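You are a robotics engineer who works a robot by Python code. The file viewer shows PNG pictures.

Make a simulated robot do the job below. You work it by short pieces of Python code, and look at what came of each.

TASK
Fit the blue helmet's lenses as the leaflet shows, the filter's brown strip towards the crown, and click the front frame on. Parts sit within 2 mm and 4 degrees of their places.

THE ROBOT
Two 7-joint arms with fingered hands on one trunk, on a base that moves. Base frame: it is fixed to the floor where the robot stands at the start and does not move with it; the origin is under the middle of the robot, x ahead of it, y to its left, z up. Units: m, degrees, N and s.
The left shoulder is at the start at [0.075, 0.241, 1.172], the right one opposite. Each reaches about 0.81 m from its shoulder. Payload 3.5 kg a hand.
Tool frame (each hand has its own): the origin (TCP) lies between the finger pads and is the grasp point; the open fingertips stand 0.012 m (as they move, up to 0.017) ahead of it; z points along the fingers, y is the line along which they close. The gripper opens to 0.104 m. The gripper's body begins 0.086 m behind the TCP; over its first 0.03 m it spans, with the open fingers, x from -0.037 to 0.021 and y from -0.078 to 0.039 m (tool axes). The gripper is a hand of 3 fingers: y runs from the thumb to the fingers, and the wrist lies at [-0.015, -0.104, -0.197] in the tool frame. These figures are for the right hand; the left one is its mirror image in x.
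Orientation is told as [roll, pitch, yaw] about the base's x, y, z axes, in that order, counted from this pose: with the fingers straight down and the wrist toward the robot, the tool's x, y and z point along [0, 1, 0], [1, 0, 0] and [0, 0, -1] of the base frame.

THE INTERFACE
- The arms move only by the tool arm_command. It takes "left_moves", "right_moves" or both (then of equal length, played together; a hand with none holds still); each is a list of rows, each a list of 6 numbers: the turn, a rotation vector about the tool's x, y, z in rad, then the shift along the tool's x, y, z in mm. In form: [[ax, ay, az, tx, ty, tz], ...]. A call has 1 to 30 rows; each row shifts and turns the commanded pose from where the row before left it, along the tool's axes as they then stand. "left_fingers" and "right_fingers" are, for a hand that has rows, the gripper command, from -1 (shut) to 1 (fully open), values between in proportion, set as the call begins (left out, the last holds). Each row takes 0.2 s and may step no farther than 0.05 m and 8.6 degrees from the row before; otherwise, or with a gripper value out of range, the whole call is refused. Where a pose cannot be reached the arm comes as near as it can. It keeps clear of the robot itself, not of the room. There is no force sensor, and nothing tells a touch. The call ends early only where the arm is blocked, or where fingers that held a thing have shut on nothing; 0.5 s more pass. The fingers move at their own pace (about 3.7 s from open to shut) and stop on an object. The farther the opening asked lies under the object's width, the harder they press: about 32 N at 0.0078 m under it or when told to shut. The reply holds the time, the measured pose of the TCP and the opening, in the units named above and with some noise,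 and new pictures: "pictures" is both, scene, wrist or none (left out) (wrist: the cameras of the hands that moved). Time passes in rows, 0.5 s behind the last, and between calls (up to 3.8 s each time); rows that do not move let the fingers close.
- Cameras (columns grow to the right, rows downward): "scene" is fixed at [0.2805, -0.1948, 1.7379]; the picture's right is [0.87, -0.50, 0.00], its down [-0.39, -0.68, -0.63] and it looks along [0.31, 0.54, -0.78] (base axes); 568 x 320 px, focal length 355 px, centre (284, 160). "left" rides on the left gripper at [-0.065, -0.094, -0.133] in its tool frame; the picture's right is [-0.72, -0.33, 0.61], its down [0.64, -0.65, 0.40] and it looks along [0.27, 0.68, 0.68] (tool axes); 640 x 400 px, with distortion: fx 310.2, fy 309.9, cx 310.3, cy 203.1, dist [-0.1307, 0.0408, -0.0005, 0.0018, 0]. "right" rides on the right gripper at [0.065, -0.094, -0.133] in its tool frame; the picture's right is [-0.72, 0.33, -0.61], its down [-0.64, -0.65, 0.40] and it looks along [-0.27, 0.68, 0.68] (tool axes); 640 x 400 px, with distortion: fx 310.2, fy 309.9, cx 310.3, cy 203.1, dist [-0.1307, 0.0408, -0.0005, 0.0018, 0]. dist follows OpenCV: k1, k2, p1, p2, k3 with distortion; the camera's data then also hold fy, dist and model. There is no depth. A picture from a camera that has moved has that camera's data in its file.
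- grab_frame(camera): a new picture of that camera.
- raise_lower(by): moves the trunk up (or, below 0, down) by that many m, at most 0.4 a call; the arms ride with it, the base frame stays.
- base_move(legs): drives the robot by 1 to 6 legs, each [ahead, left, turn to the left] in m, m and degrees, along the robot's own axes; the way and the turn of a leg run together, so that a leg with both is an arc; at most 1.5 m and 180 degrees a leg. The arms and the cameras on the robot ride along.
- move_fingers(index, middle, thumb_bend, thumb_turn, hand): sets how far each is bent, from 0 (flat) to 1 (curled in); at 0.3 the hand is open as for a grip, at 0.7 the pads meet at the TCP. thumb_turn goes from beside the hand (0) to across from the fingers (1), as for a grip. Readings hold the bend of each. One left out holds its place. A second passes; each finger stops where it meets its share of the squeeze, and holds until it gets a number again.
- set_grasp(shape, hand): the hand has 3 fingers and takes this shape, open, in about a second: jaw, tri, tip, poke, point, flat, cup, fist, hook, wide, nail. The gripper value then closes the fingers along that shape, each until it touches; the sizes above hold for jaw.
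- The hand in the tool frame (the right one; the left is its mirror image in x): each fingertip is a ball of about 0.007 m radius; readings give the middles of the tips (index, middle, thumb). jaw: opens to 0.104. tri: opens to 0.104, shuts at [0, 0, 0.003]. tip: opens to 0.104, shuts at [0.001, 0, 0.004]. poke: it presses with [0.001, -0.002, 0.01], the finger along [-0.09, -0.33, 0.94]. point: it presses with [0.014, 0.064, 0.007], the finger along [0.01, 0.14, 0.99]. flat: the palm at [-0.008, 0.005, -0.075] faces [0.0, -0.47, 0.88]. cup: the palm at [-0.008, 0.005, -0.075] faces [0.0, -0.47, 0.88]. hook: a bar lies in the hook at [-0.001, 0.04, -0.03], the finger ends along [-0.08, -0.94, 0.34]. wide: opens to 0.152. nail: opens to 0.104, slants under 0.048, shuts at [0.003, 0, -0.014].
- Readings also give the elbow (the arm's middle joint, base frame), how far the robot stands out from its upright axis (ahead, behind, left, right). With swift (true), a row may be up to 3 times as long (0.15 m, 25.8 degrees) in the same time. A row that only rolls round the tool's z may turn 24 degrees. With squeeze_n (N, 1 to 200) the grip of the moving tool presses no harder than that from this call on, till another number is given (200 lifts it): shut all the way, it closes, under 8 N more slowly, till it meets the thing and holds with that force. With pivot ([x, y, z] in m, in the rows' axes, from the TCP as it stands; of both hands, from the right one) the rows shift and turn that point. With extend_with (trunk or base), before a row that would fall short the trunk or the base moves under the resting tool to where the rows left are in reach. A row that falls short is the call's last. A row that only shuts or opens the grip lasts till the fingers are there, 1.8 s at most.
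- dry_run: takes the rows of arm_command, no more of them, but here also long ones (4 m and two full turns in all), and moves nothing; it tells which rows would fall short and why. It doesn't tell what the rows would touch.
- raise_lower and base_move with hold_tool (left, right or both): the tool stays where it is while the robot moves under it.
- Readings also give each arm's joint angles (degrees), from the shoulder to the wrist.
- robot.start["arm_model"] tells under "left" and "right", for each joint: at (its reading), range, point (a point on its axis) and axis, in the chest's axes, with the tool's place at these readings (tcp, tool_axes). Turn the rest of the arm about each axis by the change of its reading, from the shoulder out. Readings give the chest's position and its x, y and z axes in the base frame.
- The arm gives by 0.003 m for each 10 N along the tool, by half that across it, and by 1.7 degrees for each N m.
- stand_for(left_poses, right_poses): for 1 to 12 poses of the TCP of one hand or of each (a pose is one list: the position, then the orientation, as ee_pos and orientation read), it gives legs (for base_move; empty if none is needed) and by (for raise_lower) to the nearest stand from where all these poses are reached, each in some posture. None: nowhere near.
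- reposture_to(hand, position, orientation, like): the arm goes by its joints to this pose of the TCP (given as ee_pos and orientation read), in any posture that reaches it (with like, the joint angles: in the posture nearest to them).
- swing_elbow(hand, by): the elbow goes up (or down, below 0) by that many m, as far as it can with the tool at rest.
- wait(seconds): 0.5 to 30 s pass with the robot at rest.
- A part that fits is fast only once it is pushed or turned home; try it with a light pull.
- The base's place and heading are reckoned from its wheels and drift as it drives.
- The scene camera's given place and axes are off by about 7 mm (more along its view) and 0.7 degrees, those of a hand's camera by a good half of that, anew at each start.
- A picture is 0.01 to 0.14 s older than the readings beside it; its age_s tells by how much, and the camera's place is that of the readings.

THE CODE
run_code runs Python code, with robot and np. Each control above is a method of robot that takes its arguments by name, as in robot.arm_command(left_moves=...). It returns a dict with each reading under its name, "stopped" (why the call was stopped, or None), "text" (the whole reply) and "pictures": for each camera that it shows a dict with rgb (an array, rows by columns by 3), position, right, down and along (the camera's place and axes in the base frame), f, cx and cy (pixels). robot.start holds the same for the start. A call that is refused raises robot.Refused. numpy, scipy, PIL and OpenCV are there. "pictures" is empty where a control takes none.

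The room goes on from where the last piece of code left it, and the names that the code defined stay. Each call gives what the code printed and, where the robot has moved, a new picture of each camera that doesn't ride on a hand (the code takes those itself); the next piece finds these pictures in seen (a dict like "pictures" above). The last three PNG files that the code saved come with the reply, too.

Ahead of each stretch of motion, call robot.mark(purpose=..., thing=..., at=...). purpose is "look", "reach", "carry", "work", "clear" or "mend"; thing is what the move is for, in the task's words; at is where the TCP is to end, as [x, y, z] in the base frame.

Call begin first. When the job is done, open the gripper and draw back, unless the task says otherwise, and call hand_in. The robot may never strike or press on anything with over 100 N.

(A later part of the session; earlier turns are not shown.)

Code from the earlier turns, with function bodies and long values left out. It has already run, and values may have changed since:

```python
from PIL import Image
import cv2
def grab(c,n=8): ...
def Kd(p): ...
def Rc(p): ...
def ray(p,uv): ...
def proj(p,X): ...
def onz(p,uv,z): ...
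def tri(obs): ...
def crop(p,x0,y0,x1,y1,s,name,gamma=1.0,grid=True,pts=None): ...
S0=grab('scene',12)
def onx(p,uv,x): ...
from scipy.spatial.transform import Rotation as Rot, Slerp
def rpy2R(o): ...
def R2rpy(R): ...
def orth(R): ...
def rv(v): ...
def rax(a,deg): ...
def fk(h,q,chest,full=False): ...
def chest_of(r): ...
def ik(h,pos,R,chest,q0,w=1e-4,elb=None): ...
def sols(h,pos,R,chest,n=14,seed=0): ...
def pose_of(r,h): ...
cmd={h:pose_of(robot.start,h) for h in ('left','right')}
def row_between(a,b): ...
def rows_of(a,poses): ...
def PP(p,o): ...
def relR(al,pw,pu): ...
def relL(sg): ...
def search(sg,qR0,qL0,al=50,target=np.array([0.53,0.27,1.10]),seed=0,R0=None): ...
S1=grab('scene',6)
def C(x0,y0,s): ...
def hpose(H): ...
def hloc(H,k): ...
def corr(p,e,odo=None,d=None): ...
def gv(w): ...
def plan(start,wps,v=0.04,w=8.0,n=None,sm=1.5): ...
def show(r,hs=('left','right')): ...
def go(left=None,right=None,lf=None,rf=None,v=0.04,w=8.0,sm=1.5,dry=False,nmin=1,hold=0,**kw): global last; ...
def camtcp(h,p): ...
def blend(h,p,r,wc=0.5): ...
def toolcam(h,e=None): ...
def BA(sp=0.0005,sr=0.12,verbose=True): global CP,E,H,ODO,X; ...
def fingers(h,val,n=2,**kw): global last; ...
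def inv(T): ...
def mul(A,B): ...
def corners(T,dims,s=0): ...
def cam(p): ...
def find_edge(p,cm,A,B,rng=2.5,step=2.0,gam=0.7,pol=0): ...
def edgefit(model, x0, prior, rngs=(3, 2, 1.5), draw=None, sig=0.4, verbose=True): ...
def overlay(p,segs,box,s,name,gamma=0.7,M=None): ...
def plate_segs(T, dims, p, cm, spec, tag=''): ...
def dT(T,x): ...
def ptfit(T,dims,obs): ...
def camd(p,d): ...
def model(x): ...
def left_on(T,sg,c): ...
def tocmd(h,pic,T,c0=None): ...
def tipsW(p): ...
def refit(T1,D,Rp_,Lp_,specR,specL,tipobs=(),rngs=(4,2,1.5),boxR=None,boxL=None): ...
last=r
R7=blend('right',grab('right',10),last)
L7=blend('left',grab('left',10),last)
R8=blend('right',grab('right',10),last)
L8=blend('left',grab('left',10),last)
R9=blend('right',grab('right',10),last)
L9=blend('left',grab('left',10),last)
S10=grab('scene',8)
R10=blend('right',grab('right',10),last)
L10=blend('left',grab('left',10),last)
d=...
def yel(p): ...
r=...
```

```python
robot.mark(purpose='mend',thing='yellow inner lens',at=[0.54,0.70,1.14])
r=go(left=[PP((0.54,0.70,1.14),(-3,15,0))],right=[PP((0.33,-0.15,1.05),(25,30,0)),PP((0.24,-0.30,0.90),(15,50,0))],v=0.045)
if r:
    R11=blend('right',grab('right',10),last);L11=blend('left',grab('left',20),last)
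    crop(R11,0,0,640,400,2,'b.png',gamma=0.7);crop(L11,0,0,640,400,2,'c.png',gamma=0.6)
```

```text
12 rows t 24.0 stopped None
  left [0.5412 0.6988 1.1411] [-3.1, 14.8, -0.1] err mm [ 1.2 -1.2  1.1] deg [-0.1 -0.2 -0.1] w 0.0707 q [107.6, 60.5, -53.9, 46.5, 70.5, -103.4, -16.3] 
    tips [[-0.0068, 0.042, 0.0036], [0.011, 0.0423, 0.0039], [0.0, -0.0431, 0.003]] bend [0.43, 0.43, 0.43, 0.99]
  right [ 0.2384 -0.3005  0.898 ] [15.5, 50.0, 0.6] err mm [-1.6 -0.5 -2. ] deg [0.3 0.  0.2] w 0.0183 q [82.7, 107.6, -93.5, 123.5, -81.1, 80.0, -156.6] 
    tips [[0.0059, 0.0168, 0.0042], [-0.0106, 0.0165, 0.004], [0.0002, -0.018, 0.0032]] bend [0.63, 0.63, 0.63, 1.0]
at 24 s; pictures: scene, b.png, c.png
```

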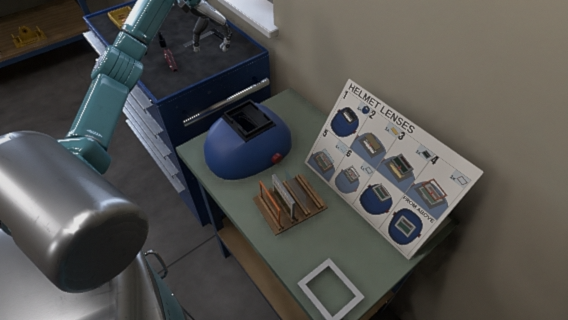

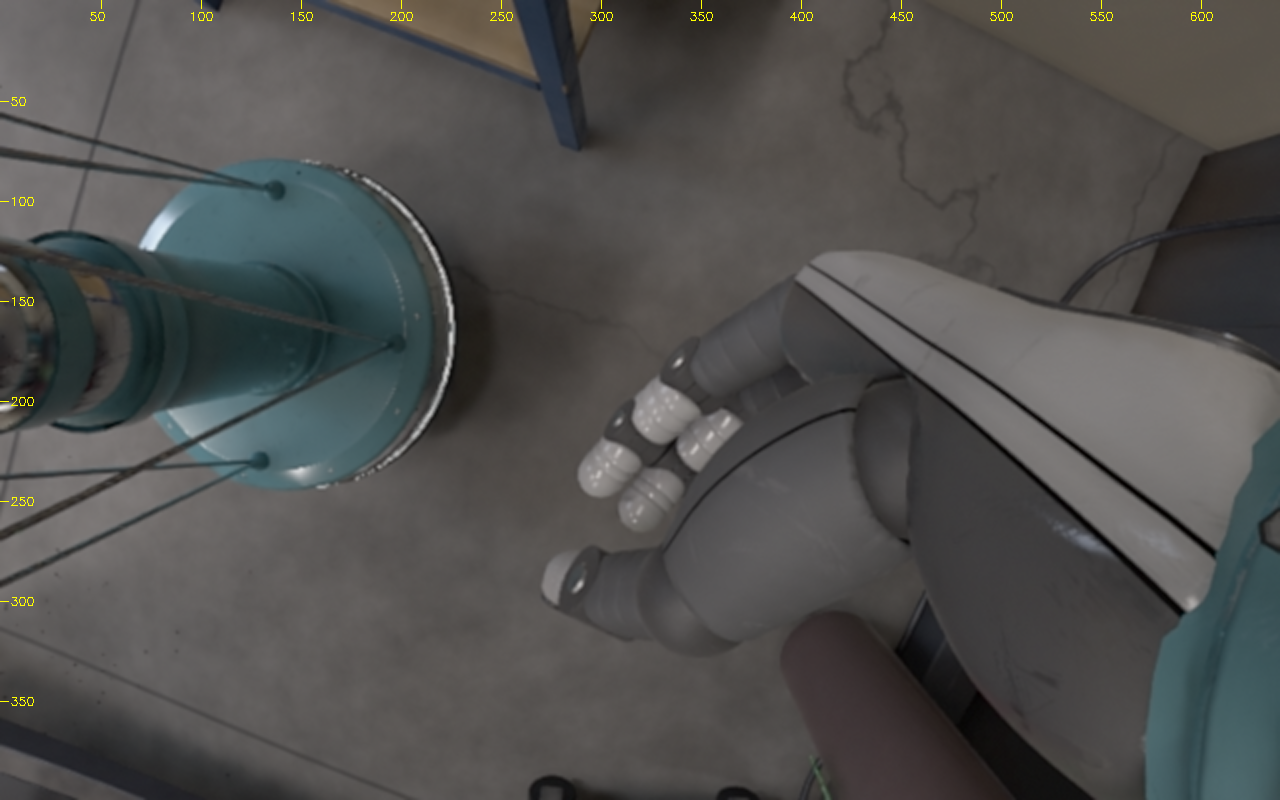

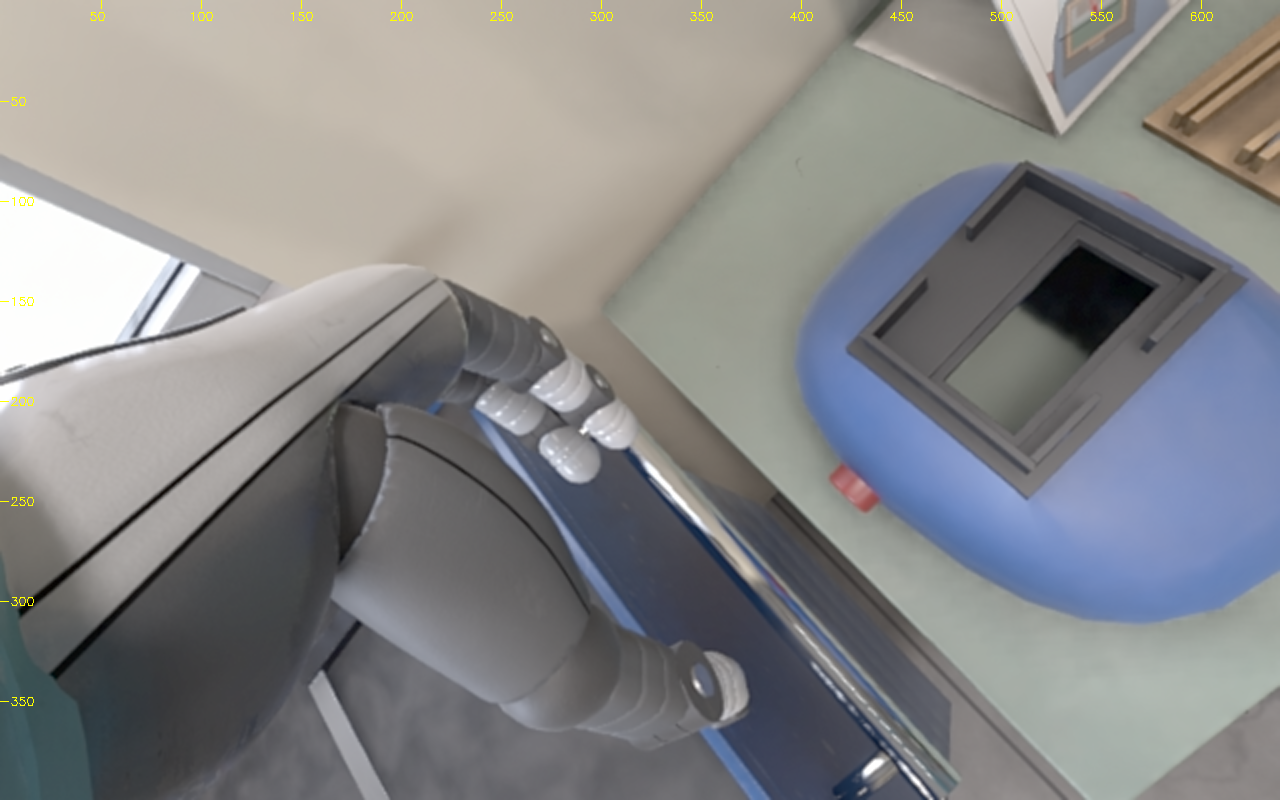

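```python
crop(L11,410,0,640,260,5,'a.png',gamma=0.45)
robot.mark(purpose='mend',thing='yellow inner lens',at=[0.33,-0.22,0.62])
r=go(left=[PP((0.33,0.62,1.12),(-15,30,0)),PP((0.21,0.56,0.95),(-15,50,0))],right=[PP((0.33,-0.22,0.62),(50,-20,8))],v=0.045)
if r:
    R12=blend('right',grab('right',10),last);L12=blend('left',grab('left',10),last)
    crop(R12,0,0,640,400,2,'b.png',gamma=0.6);crop(L12,0,0,640,400,2,'c.png',gamma=0.6)
```

```text
12 rows; DRY: right hand would fall short: row 4, 5, 6, 7, 8, 9, 10, 11, 12 (row 4: joint 7 at its end (1 is at the shoulder); short by 0.007 m and 2.0 degrees; another posture of the arm reaches the last pose; with extend_with the robot looks for a place from which the rows are in reach)
left fingertips at the last pose, as now bent (base frame): [[0.237, 0.553, 0.917], [0.233, 0.569, 0.914], [0.181, 0.559, 0.981]]
right fingertips at the last pose, as now bent (base frame): [[0.345, -0.21, 0.627], [0.35, -0.22, 0.614], [0.314, -0.219, 0.611]]
at 24 s; pictures: scene, a.png
```

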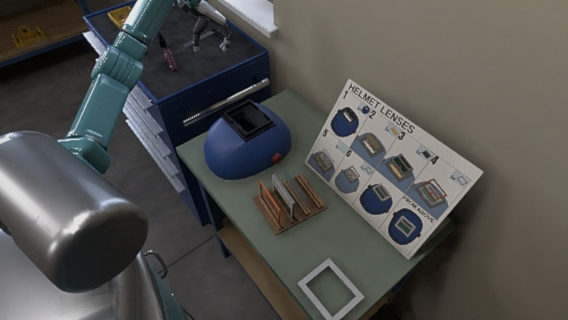

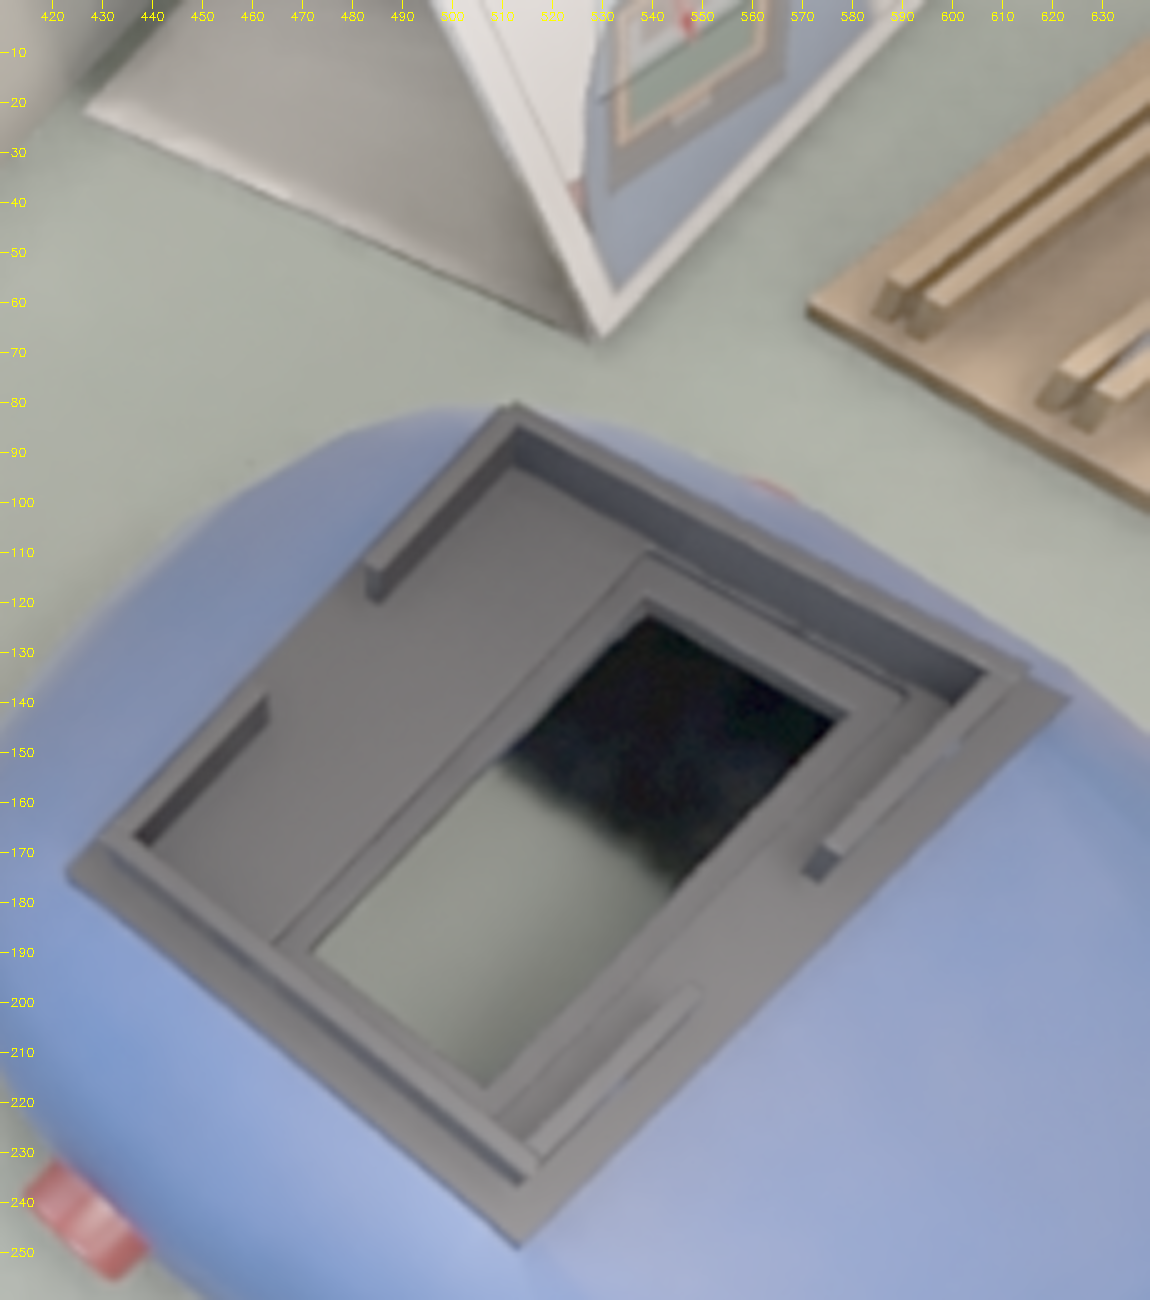

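```python
for W in ([PP((0.33,-0.22,0.95),(15,0,0)),PP((0.33,-0.22,0.62),(30,-20,20))],
          [PP((0.33,-0.22,0.98),(20,0,0)),PP((0.33,-0.22,0.62),(50,-20,8))],
          [PP((0.33,-0.22,0.95),(0,0,0)),PP((0.33,-0.22,0.62),(0,-20,45))],
          [PP((0.33,-0.22,0.62),(20,-10,30))]):
    go(right=W,dry=True)
ch=chest_of(last)
for s in sols('right',(0.33,-0.22,0.62),rpy2R((50,-20,8)),ch,8): print(s)
```

```text
16 rows; DRY: right hand would fall short: row 6, 7 (row 6: joint 4 at its end (1 is at the shoulder); short by 0.017 m and 7.0 degrees; another posture of the arm reaches the last pose; with extend_with the robot looks for a place from which the rows are in reach)
right fingertips at the last pose, as now bent (base frame): [[0.343, -0.206, 0.624], [0.35, -0.22, 0.616], [0.315, -0.223, 0.61]]
17 rows; DRY: right hand would fall short: row 6, 7, 10, 11, 12, 13, 14, 15, 16, 17 (row 6: joint 4 at its end (1 is at the shoulder); short by 0.006 m and 2.0 degrees; another posture of the arm reaches the last pose; with extend_with the robot looks for a place from which the rows are in reach)
right fingertips at the last pose, as now bent (base frame): [[0.345, -0.21, 0.627], [0.35, -0.22, 0.614], [0.314, -0.219, 0.611]]
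17 rows; DRY: right hand would fall short: row 5, 6, 7, 8, 15 (row 5: joint 4 at its end (1 is at the shoulder); short by 0.014 m and 5.0 degrees; another posture of the arm reaches the last pose; with extend_with the robot looks for a place from which the rows are in reach)
right fingertips at the last pose, as now bent (base frame): [[0.338, -0.202, 0.621], [0.35, -0.215, 0.621], [0.319, -0.23, 0.61]]
10 rows; DRY: right hand would fall short: row 5, 6, 7, 8, 9 (row 5: joint 7 at its end (1 is at the shoulder); short by 0.037 m and 8.0 degrees; another posture of the arm reaches the last pose; with extend_with the robot looks for a place from which the rows are in reach)
right fingertips at the last pose, as now bent (base frame): [[0.342, -0.204, 0.62], [0.35, -0.218, 0.615], [0.315, -0.226, 0.613]]
(23, array([  33.,   47., -124.,   40., -117.,  -80., -122.]), array([ 0.19, -0.32,  0.96]), 0)
(31, array([  30.,   48., -116.,   41.,   57.,   78.,   59.]), array([ 0.19, -0.32,  0.96]), 1)
(4, array([  12.,   48.,  -68.,   40., -160.,  -70., -111.]), array([ 0.14, -0.33,  0.95]), 2)
(7, array([  23.,   10.,   95.,   40.,   32., -108.,  -93.]), array([ 0.18, -0.2 ,  0.89]), 3)
(39, array([ -2.,  32.,  -0.,  41., -45.,  75.,  91.]), array([ 0.1 , -0.28,  0.92]), 4)
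(35, array([ -1.,  25.,  18.,  41., -64.,  80.,  95.]), array([ 0.1 , -0.26,  0.9 ]), 5)
(0, array([  11.,   47.,  -63.,   40., -164.,  -70., -109.]), array([ 0.14, -0.32,  0.95]), 6)
(16, array([  18.,   49.,  -83.,   40., -148.,  -72., -115.]), array([ 0.15, -0.33,  0.96]), 7)
at 24 s; pictures: scene
```

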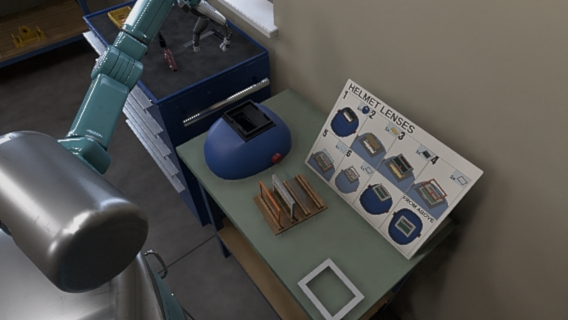

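```python
r=go(left=[PP((0.33,0.62,1.12),(-15,30,0)),PP((0.21,0.56,0.95),(-15,50,0))],right=[PP((0.37,-0.28,0.88),(15,0,0)),PP((0.33,-0.22,0.62),(30,-20,20))],v=0.045)
if r:
    R12=blend('right',grab('right',10),last);L12=blend('left',grab('left',10),last)
    crop(R12,0,0,640,400,2,'b.png',gamma=0.6);crop(L12,0,0,640,400,2,'c.png',gamma=0.6)
```

```text
14 rows t 28.0 stopped None
  left [0.2121 0.5603 0.9497] [-15.2, 49.9, 0.1] err mm [ 2.1  0.3 -0.3] deg [-0.1 -0.1  0.3] w 0.0707 q [84.1, 115.9, -85.2, 125.6, 104.2, -89.0, 19.0] 
    tips [[-0.0068, 0.042, 0.0036], [0.011, 0.0423, 0.0039], [0.0, -0.0431, 0.003]] bend [0.43, 0.43, 0.43, 0.99]
  right [ 0.3294 -0.2192  0.6215] [30.4, -20.0, 20.0] err mm [-0.6  0.8  1.5] deg [0.4 0.1 0.1] w 0.0183 q [33.3, 61.2, -107.5, 67.3, -129.5, -54.5, -144.8] 
    tips [[0.0059, 0.0168, 0.0042], [-0.0106, 0.0165, 0.004], [0.0002, -0.018, 0.0032]] bend [0.63, 0.63, 0.63, 1.0]
at 28 s; pictures: scene, b.png, c.png
```

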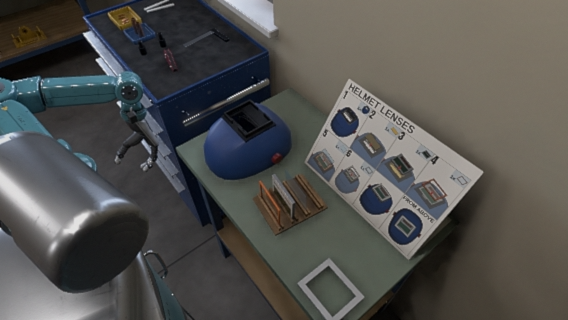

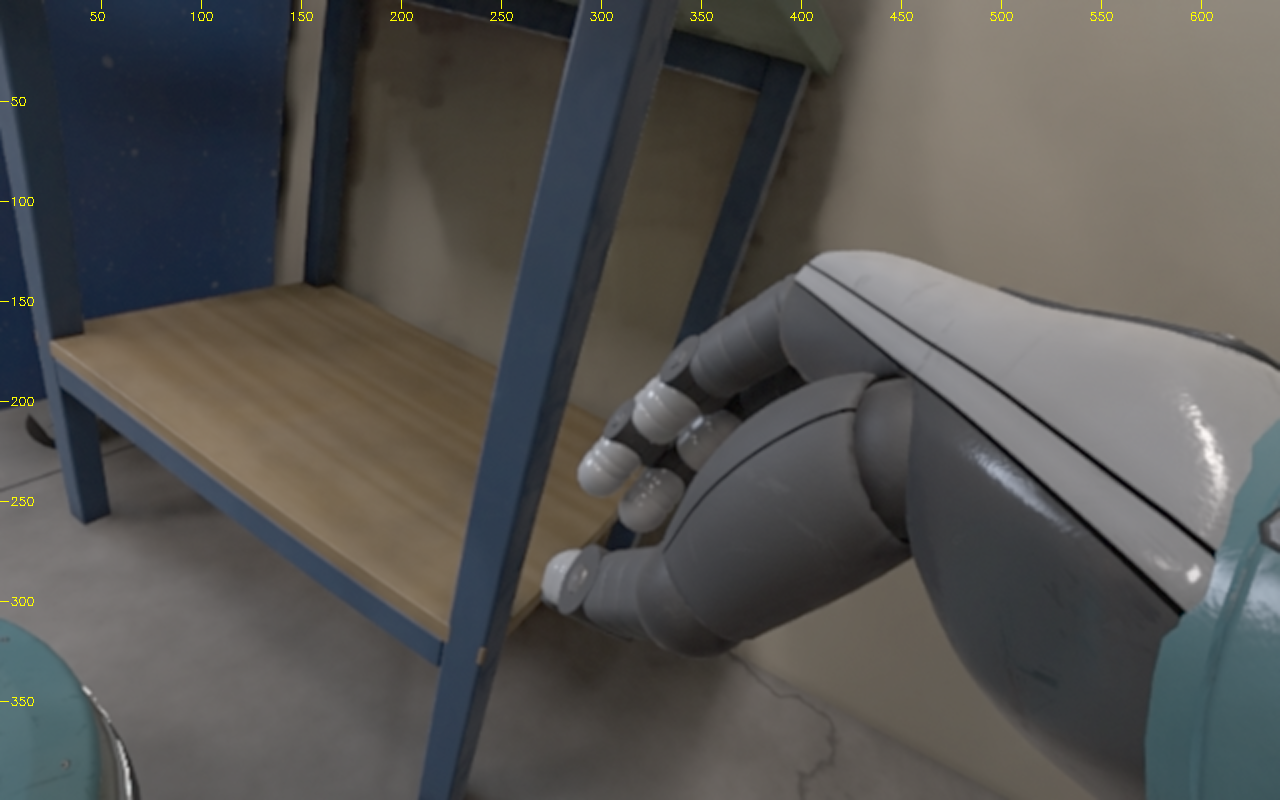

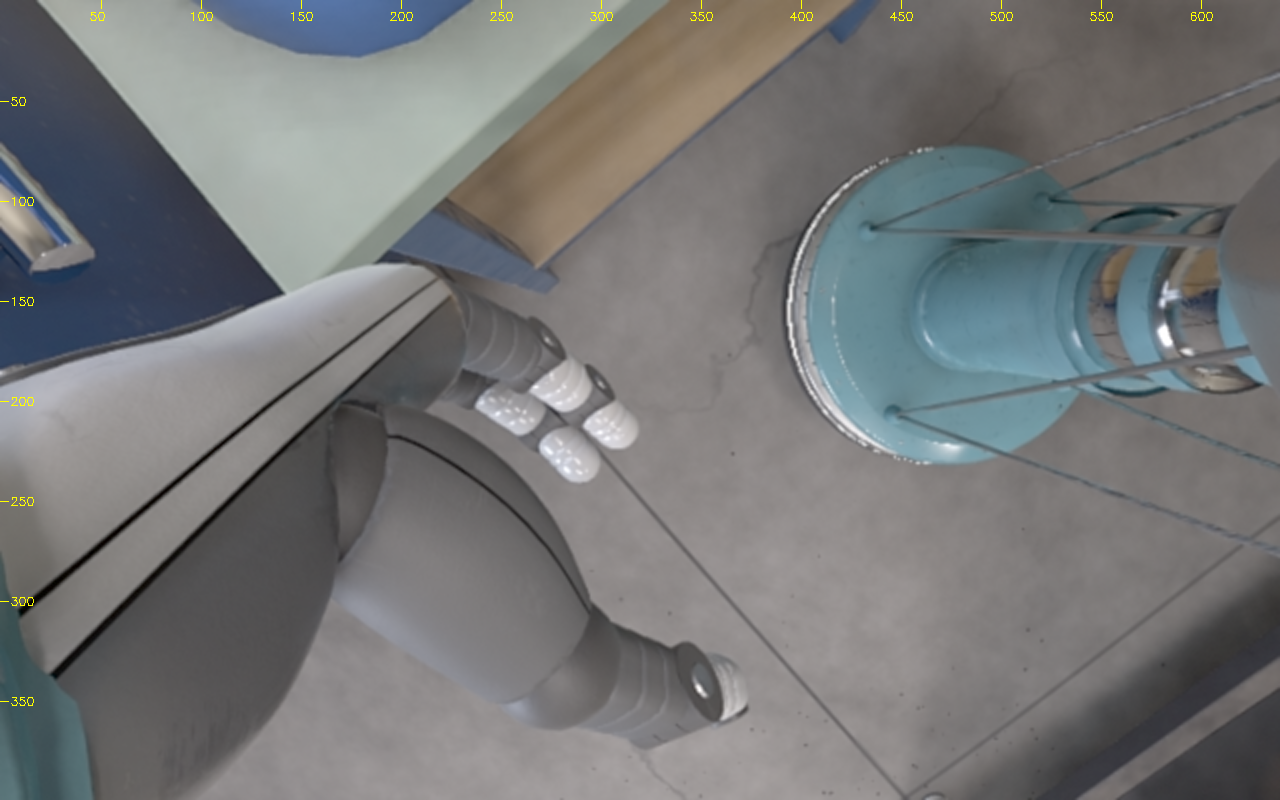

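```python
def dd(a,b,k=10):
    A=a['f32'];B=b['f32']*A.mean()/b['f32'].mean();return np.clip(128+k*cv2.GaussianBlur(A-B,(0,0),1.2),0,255).astype(np.uint8)
Image.fromarray(np.vstack([np.hstack([dd(R8,R9),dd(L8,L9)]),np.hstack([dd(R7,R9,4),dd(L7,L9,4)])])).save('a.png')
Image.fromarray(np.vstack([np.hstack([yel(L11),yel(R11)]),np.hstack([yel(L12),yel(R12)])])).save('b.png')
S12=grab('scene',10);crop(S12,165,80,345,250,7,'c.png',gamma=0.55)
```

```text
at 28 s; pictures: a.png, b.png, c.png
```

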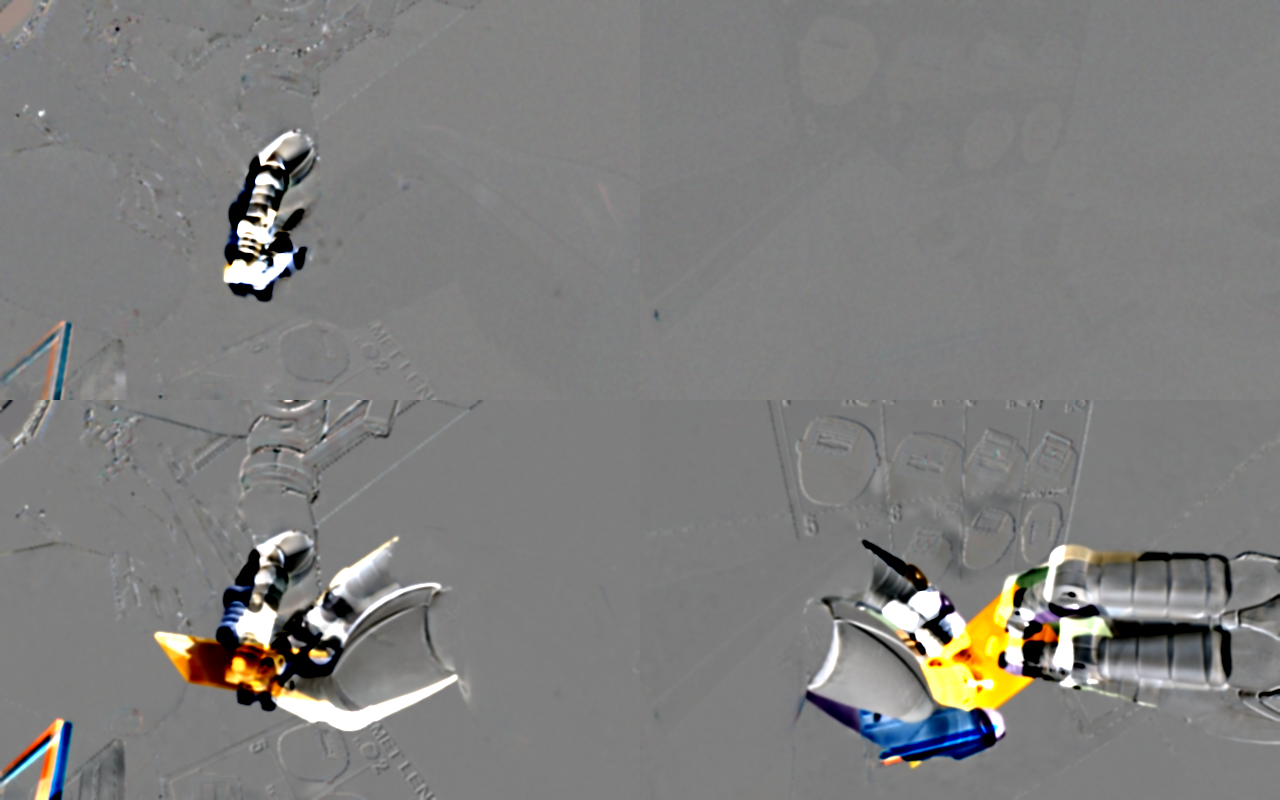

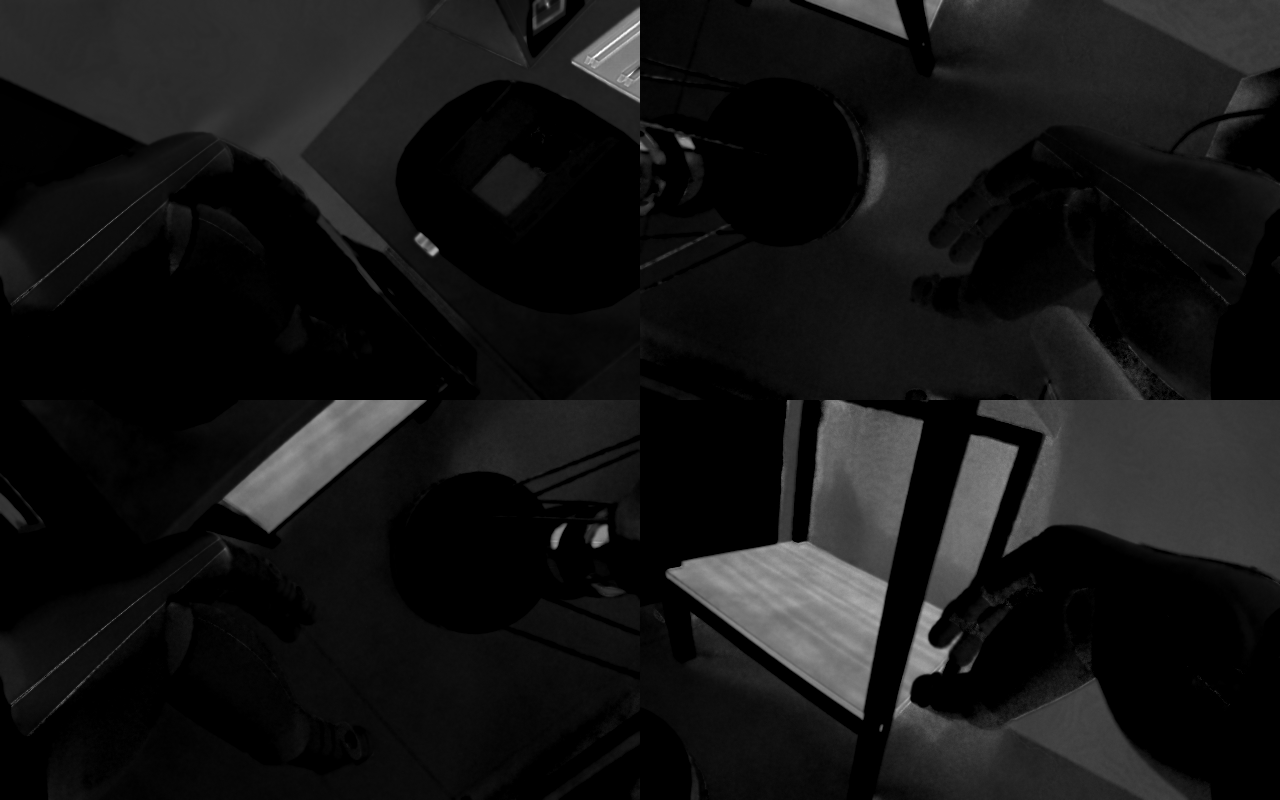

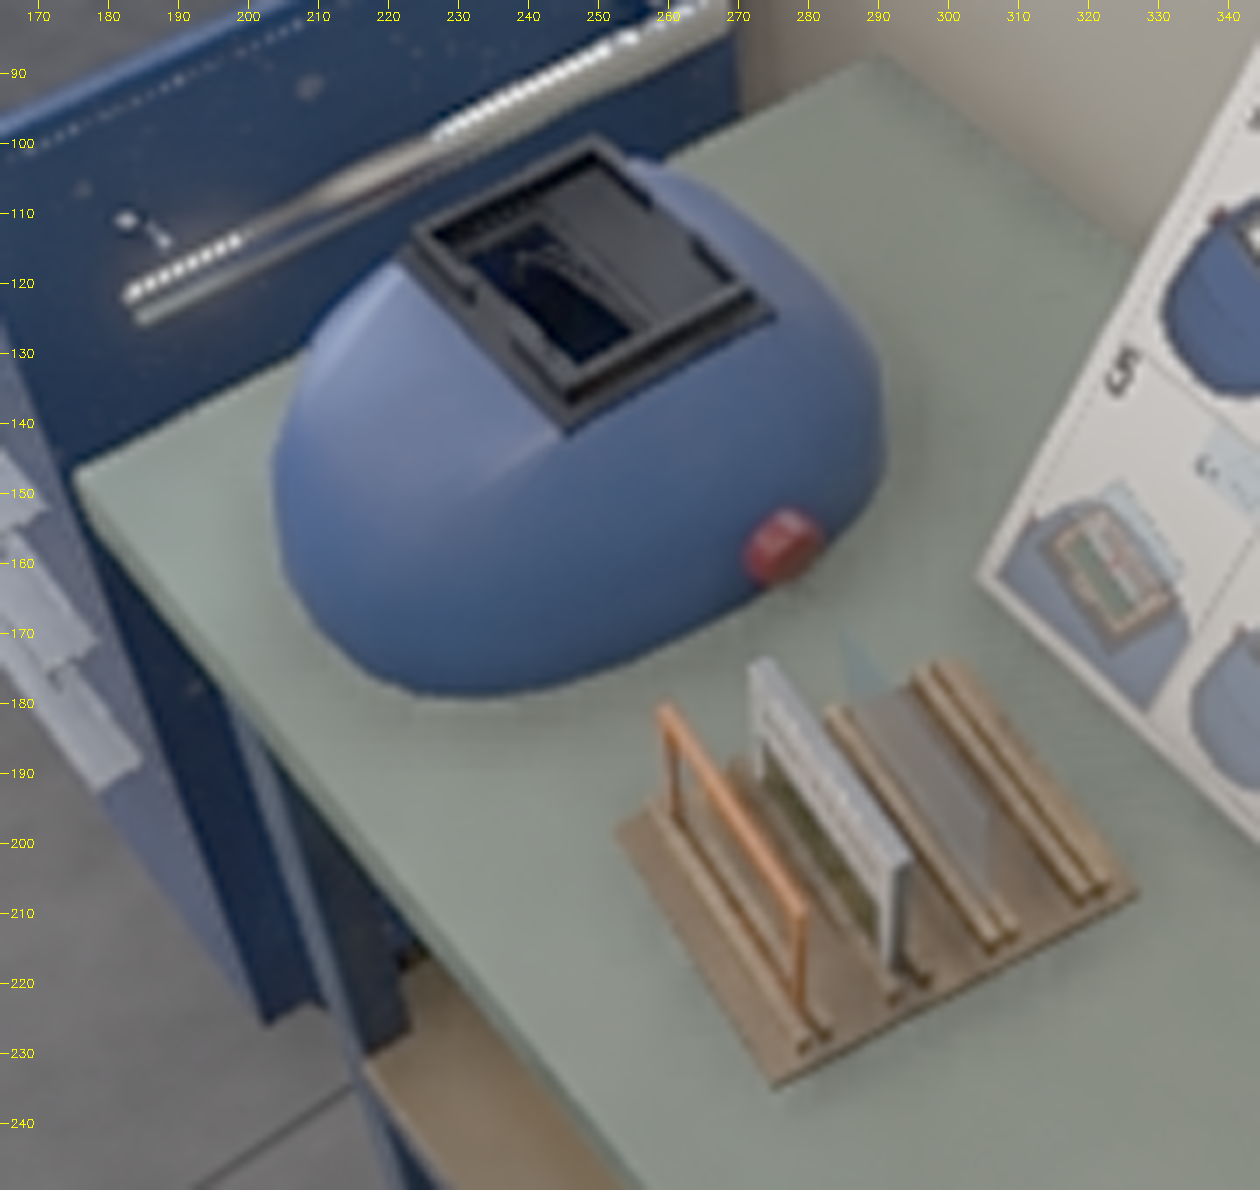

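```python
A=R8['f32'][:70,:90];B=R9['f32'][:70,:90];Cc=R7['f32'][:70,:90]
im=np.hstack([A,B,np.clip(B+10*(A-B),0,255),np.clip(B+10*(Cc-B),0,255)]).astype(np.uint8)
Image.fromarray(im).resize((360*4,280),Image.BICUBIC).save('a.png')
c9=cam(R9);print(c9['position'],[ray(c9,u) for u in ((5,35),(20,15),(42,3))])
crop(R11,150,60,320,260,6,'b.png',gamma=0.5)
for p,u in ((R11,(240,160)),(R11,(287,74)),(R12,(44,260)),(L12,(275,145)),(L12,(640,300)),(L12,(520,400)),(R11,(100,400)),(R11,(600,78))): print(onz(cam(p),u,0))
```

```text
[0.3933 0.1528 1.1343] [array([-0.1031,  0.9487, -0.2988]), array([-0.1143,  0.9626, -0.2456]), array([-0.1092,  0.975 , -0.1935])]
[ 0.1706 -0.0735  0.    ]
[ 0.5004 -0.0615  0.    ]
[0.3947 0.6069 0.    ]
[0.3785 0.6235 0.    ]
[-0.9243 -0.3382  0.    ]
[-1.0812  0.2931  0.    ]
[-1.0092 -0.0394  0.    ]
[ 1.1103 -1.0122  0.    ]
at 28 s; pictures: a.png, b.png
```

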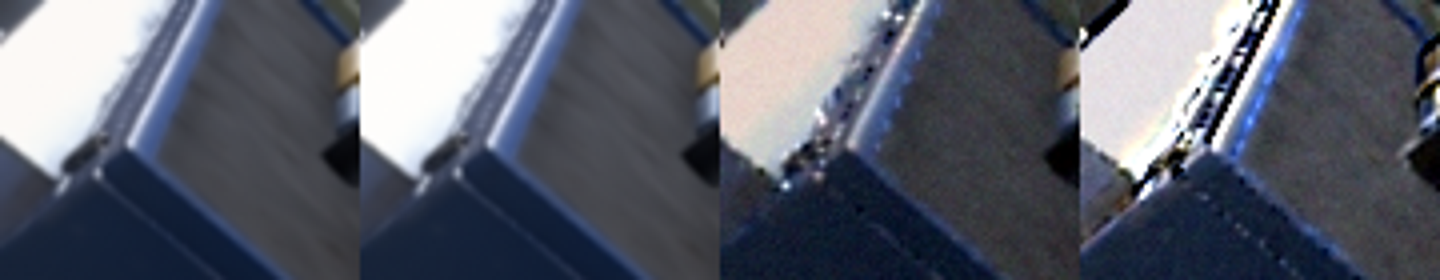

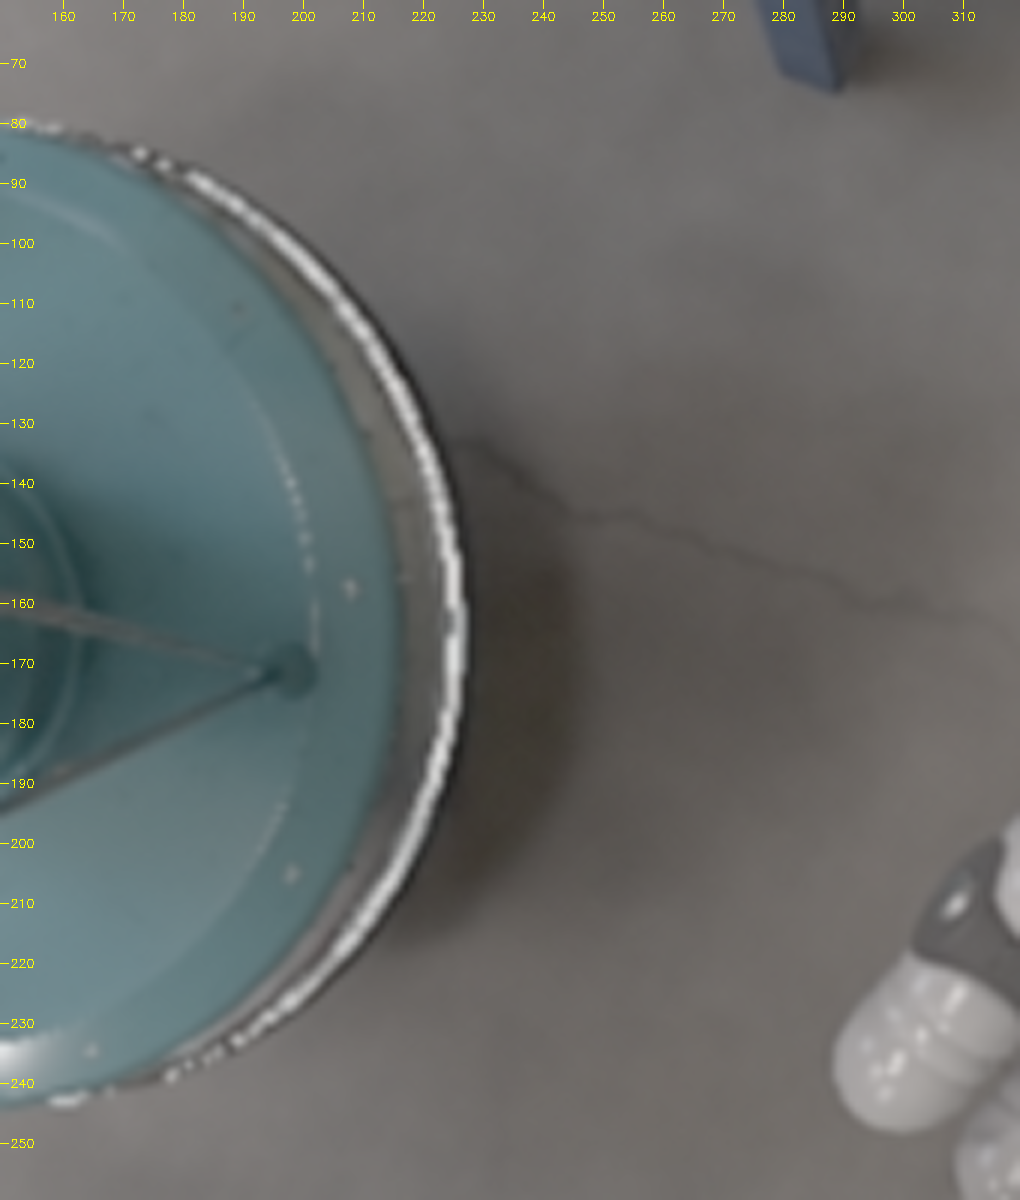

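```python
A=R8['f32'];B=R9['f32'];Cc=R7['f32']
sl=(slice(310,400),slice(0,130))
im=np.hstack([Cc[sl],A[sl],B[sl],np.clip(B[sl]+4*(A[sl]-B[sl]),0,255)]);im=(255*(im/255)**.6).astype(np.uint8)
sl=(slice(150,240),slice(510,640))
im2=np.hstack([Cc[sl],A[sl],B[sl],np.clip(B[sl]+8*(A[sl]-B[sl]),0,255)]);im2=(255*(im2/255)**.6).astype(np.uint8)
Image.fromarray(np.vstack([im,im2])).resize((520*3,540),Image.BICUBIC).save('a.png')
gx,gy=np.meshgrid(np.arange(1.3,-1.3,-.006),np.arange(1.7,-1.3,-.006),indexing='ij');W=np.c_[gx.ravel(),gy.ravel(),0*gx.ravel()]
tiles=[]
for p in (L12,R11,R12,R10,L10,S12):
    cm=cam(p) if 'hand' in p else p
    dv=W-cm['position'];z=dv@cm['along']/np.linalg.norm(dv,axis=1);uv=proj(cm,W);uv[z<0.55]=-10
    t=cv2.remap((255*(p['f32']/255)**.6).astype(np.uint8),uv[:,0].reshape(gx.shape).astype(np.float32),uv[:,1].reshape(gx.shape).astype(np.float32),cv2.INTER_LINEAR)
    cv2.circle(t,(int((1.7-.12)/.006),int((1.3-.04)/.006)),40,(255,0,0),1);tiles.append(t)
Image.fromarray(np.vstack([np.hstack(tiles[:3]),np.hstack(tiles[3:])])).save('b.png')
```

```text
at 28 s; pictures: a.png, b.png
```

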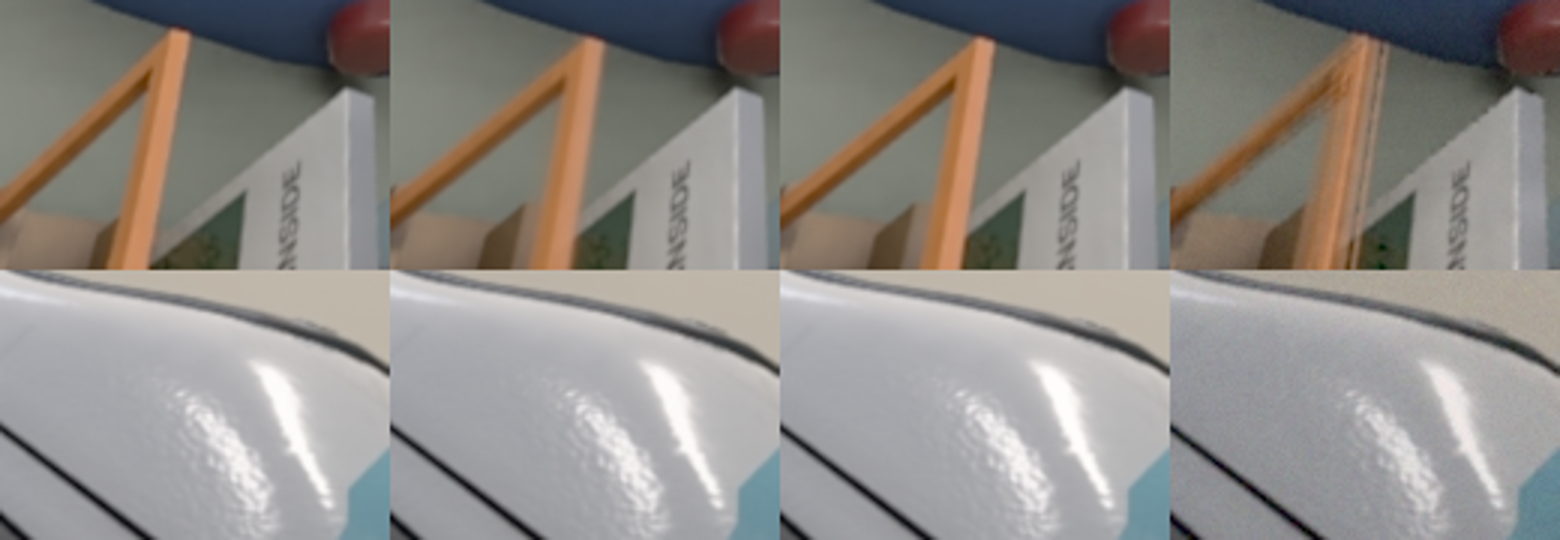

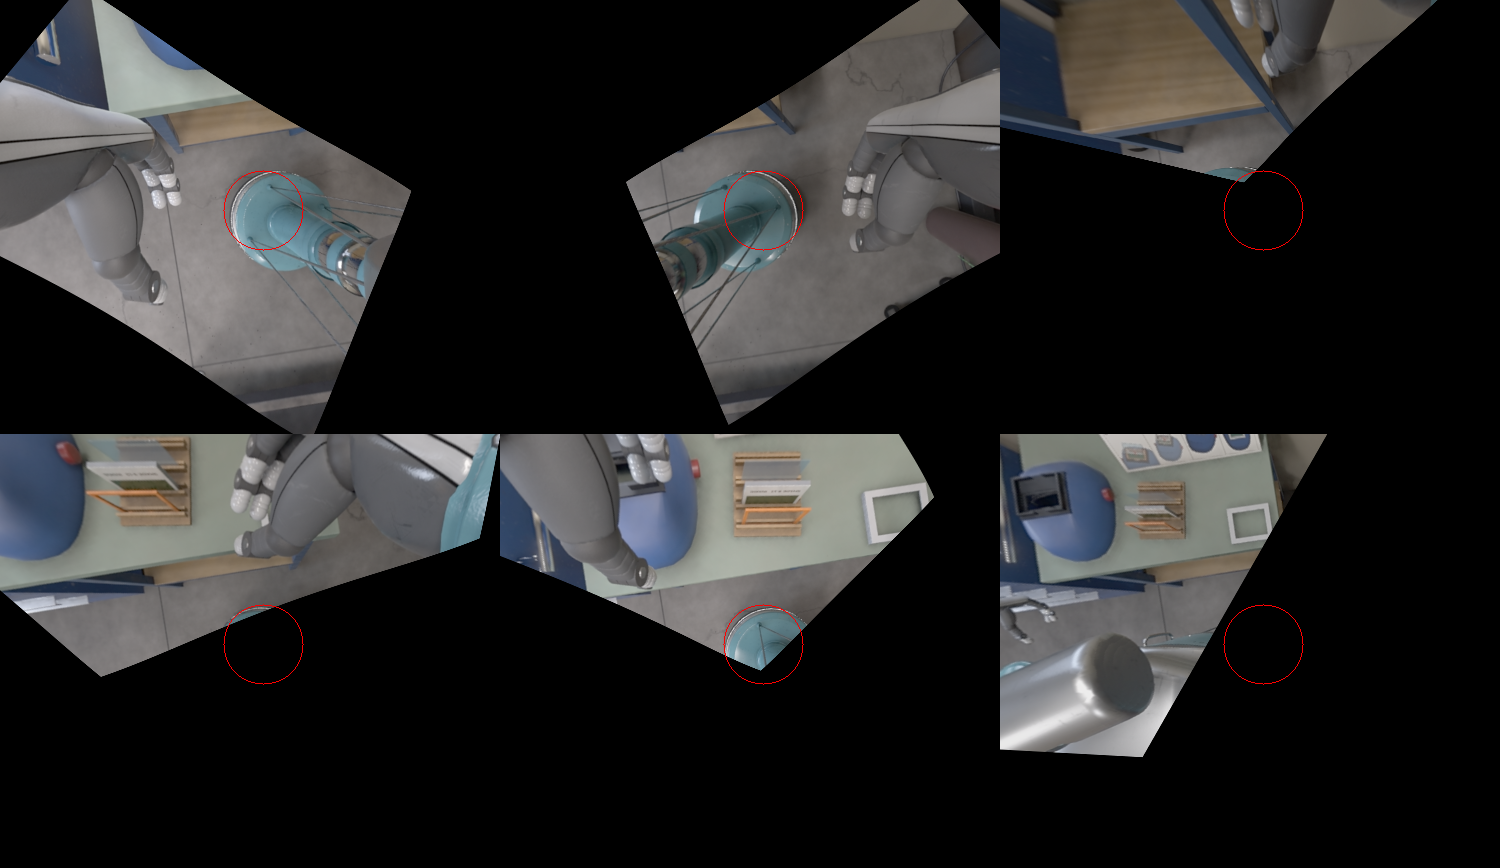

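```python
def resync(r):
    global last
    last=r;out={}
    for h in ('left','right'):
        p=grab(h,10);a1,A1=camtcp(h,p);a2,A2=pose_of(r,h)
        cmd[h]=((a1+a2)/2,Rot.from_matrix([A1,A2]).mean().as_matrix());out[h]=blend(h,p,r)
    return out['left'],out['right']
robot.mark(purpose='mend',thing='yellow inner lens',at=[-0.02,-0.22,0.62])
r=robot.base_move(legs=[[-0.38,0,0]]);print(r['stopped'],r['robot x, y, heading'])
L13,R13=resync(r)
crop(R13,0,0,640,400,2,'b.png',gamma=0.6);crop(L13,0,0,640,400,2,'c.png',gamma=0.6)
```

```text
None [-0.3312, 0.1207, -0.1]
at 31 s; pictures: scene, b.png, c.png
```

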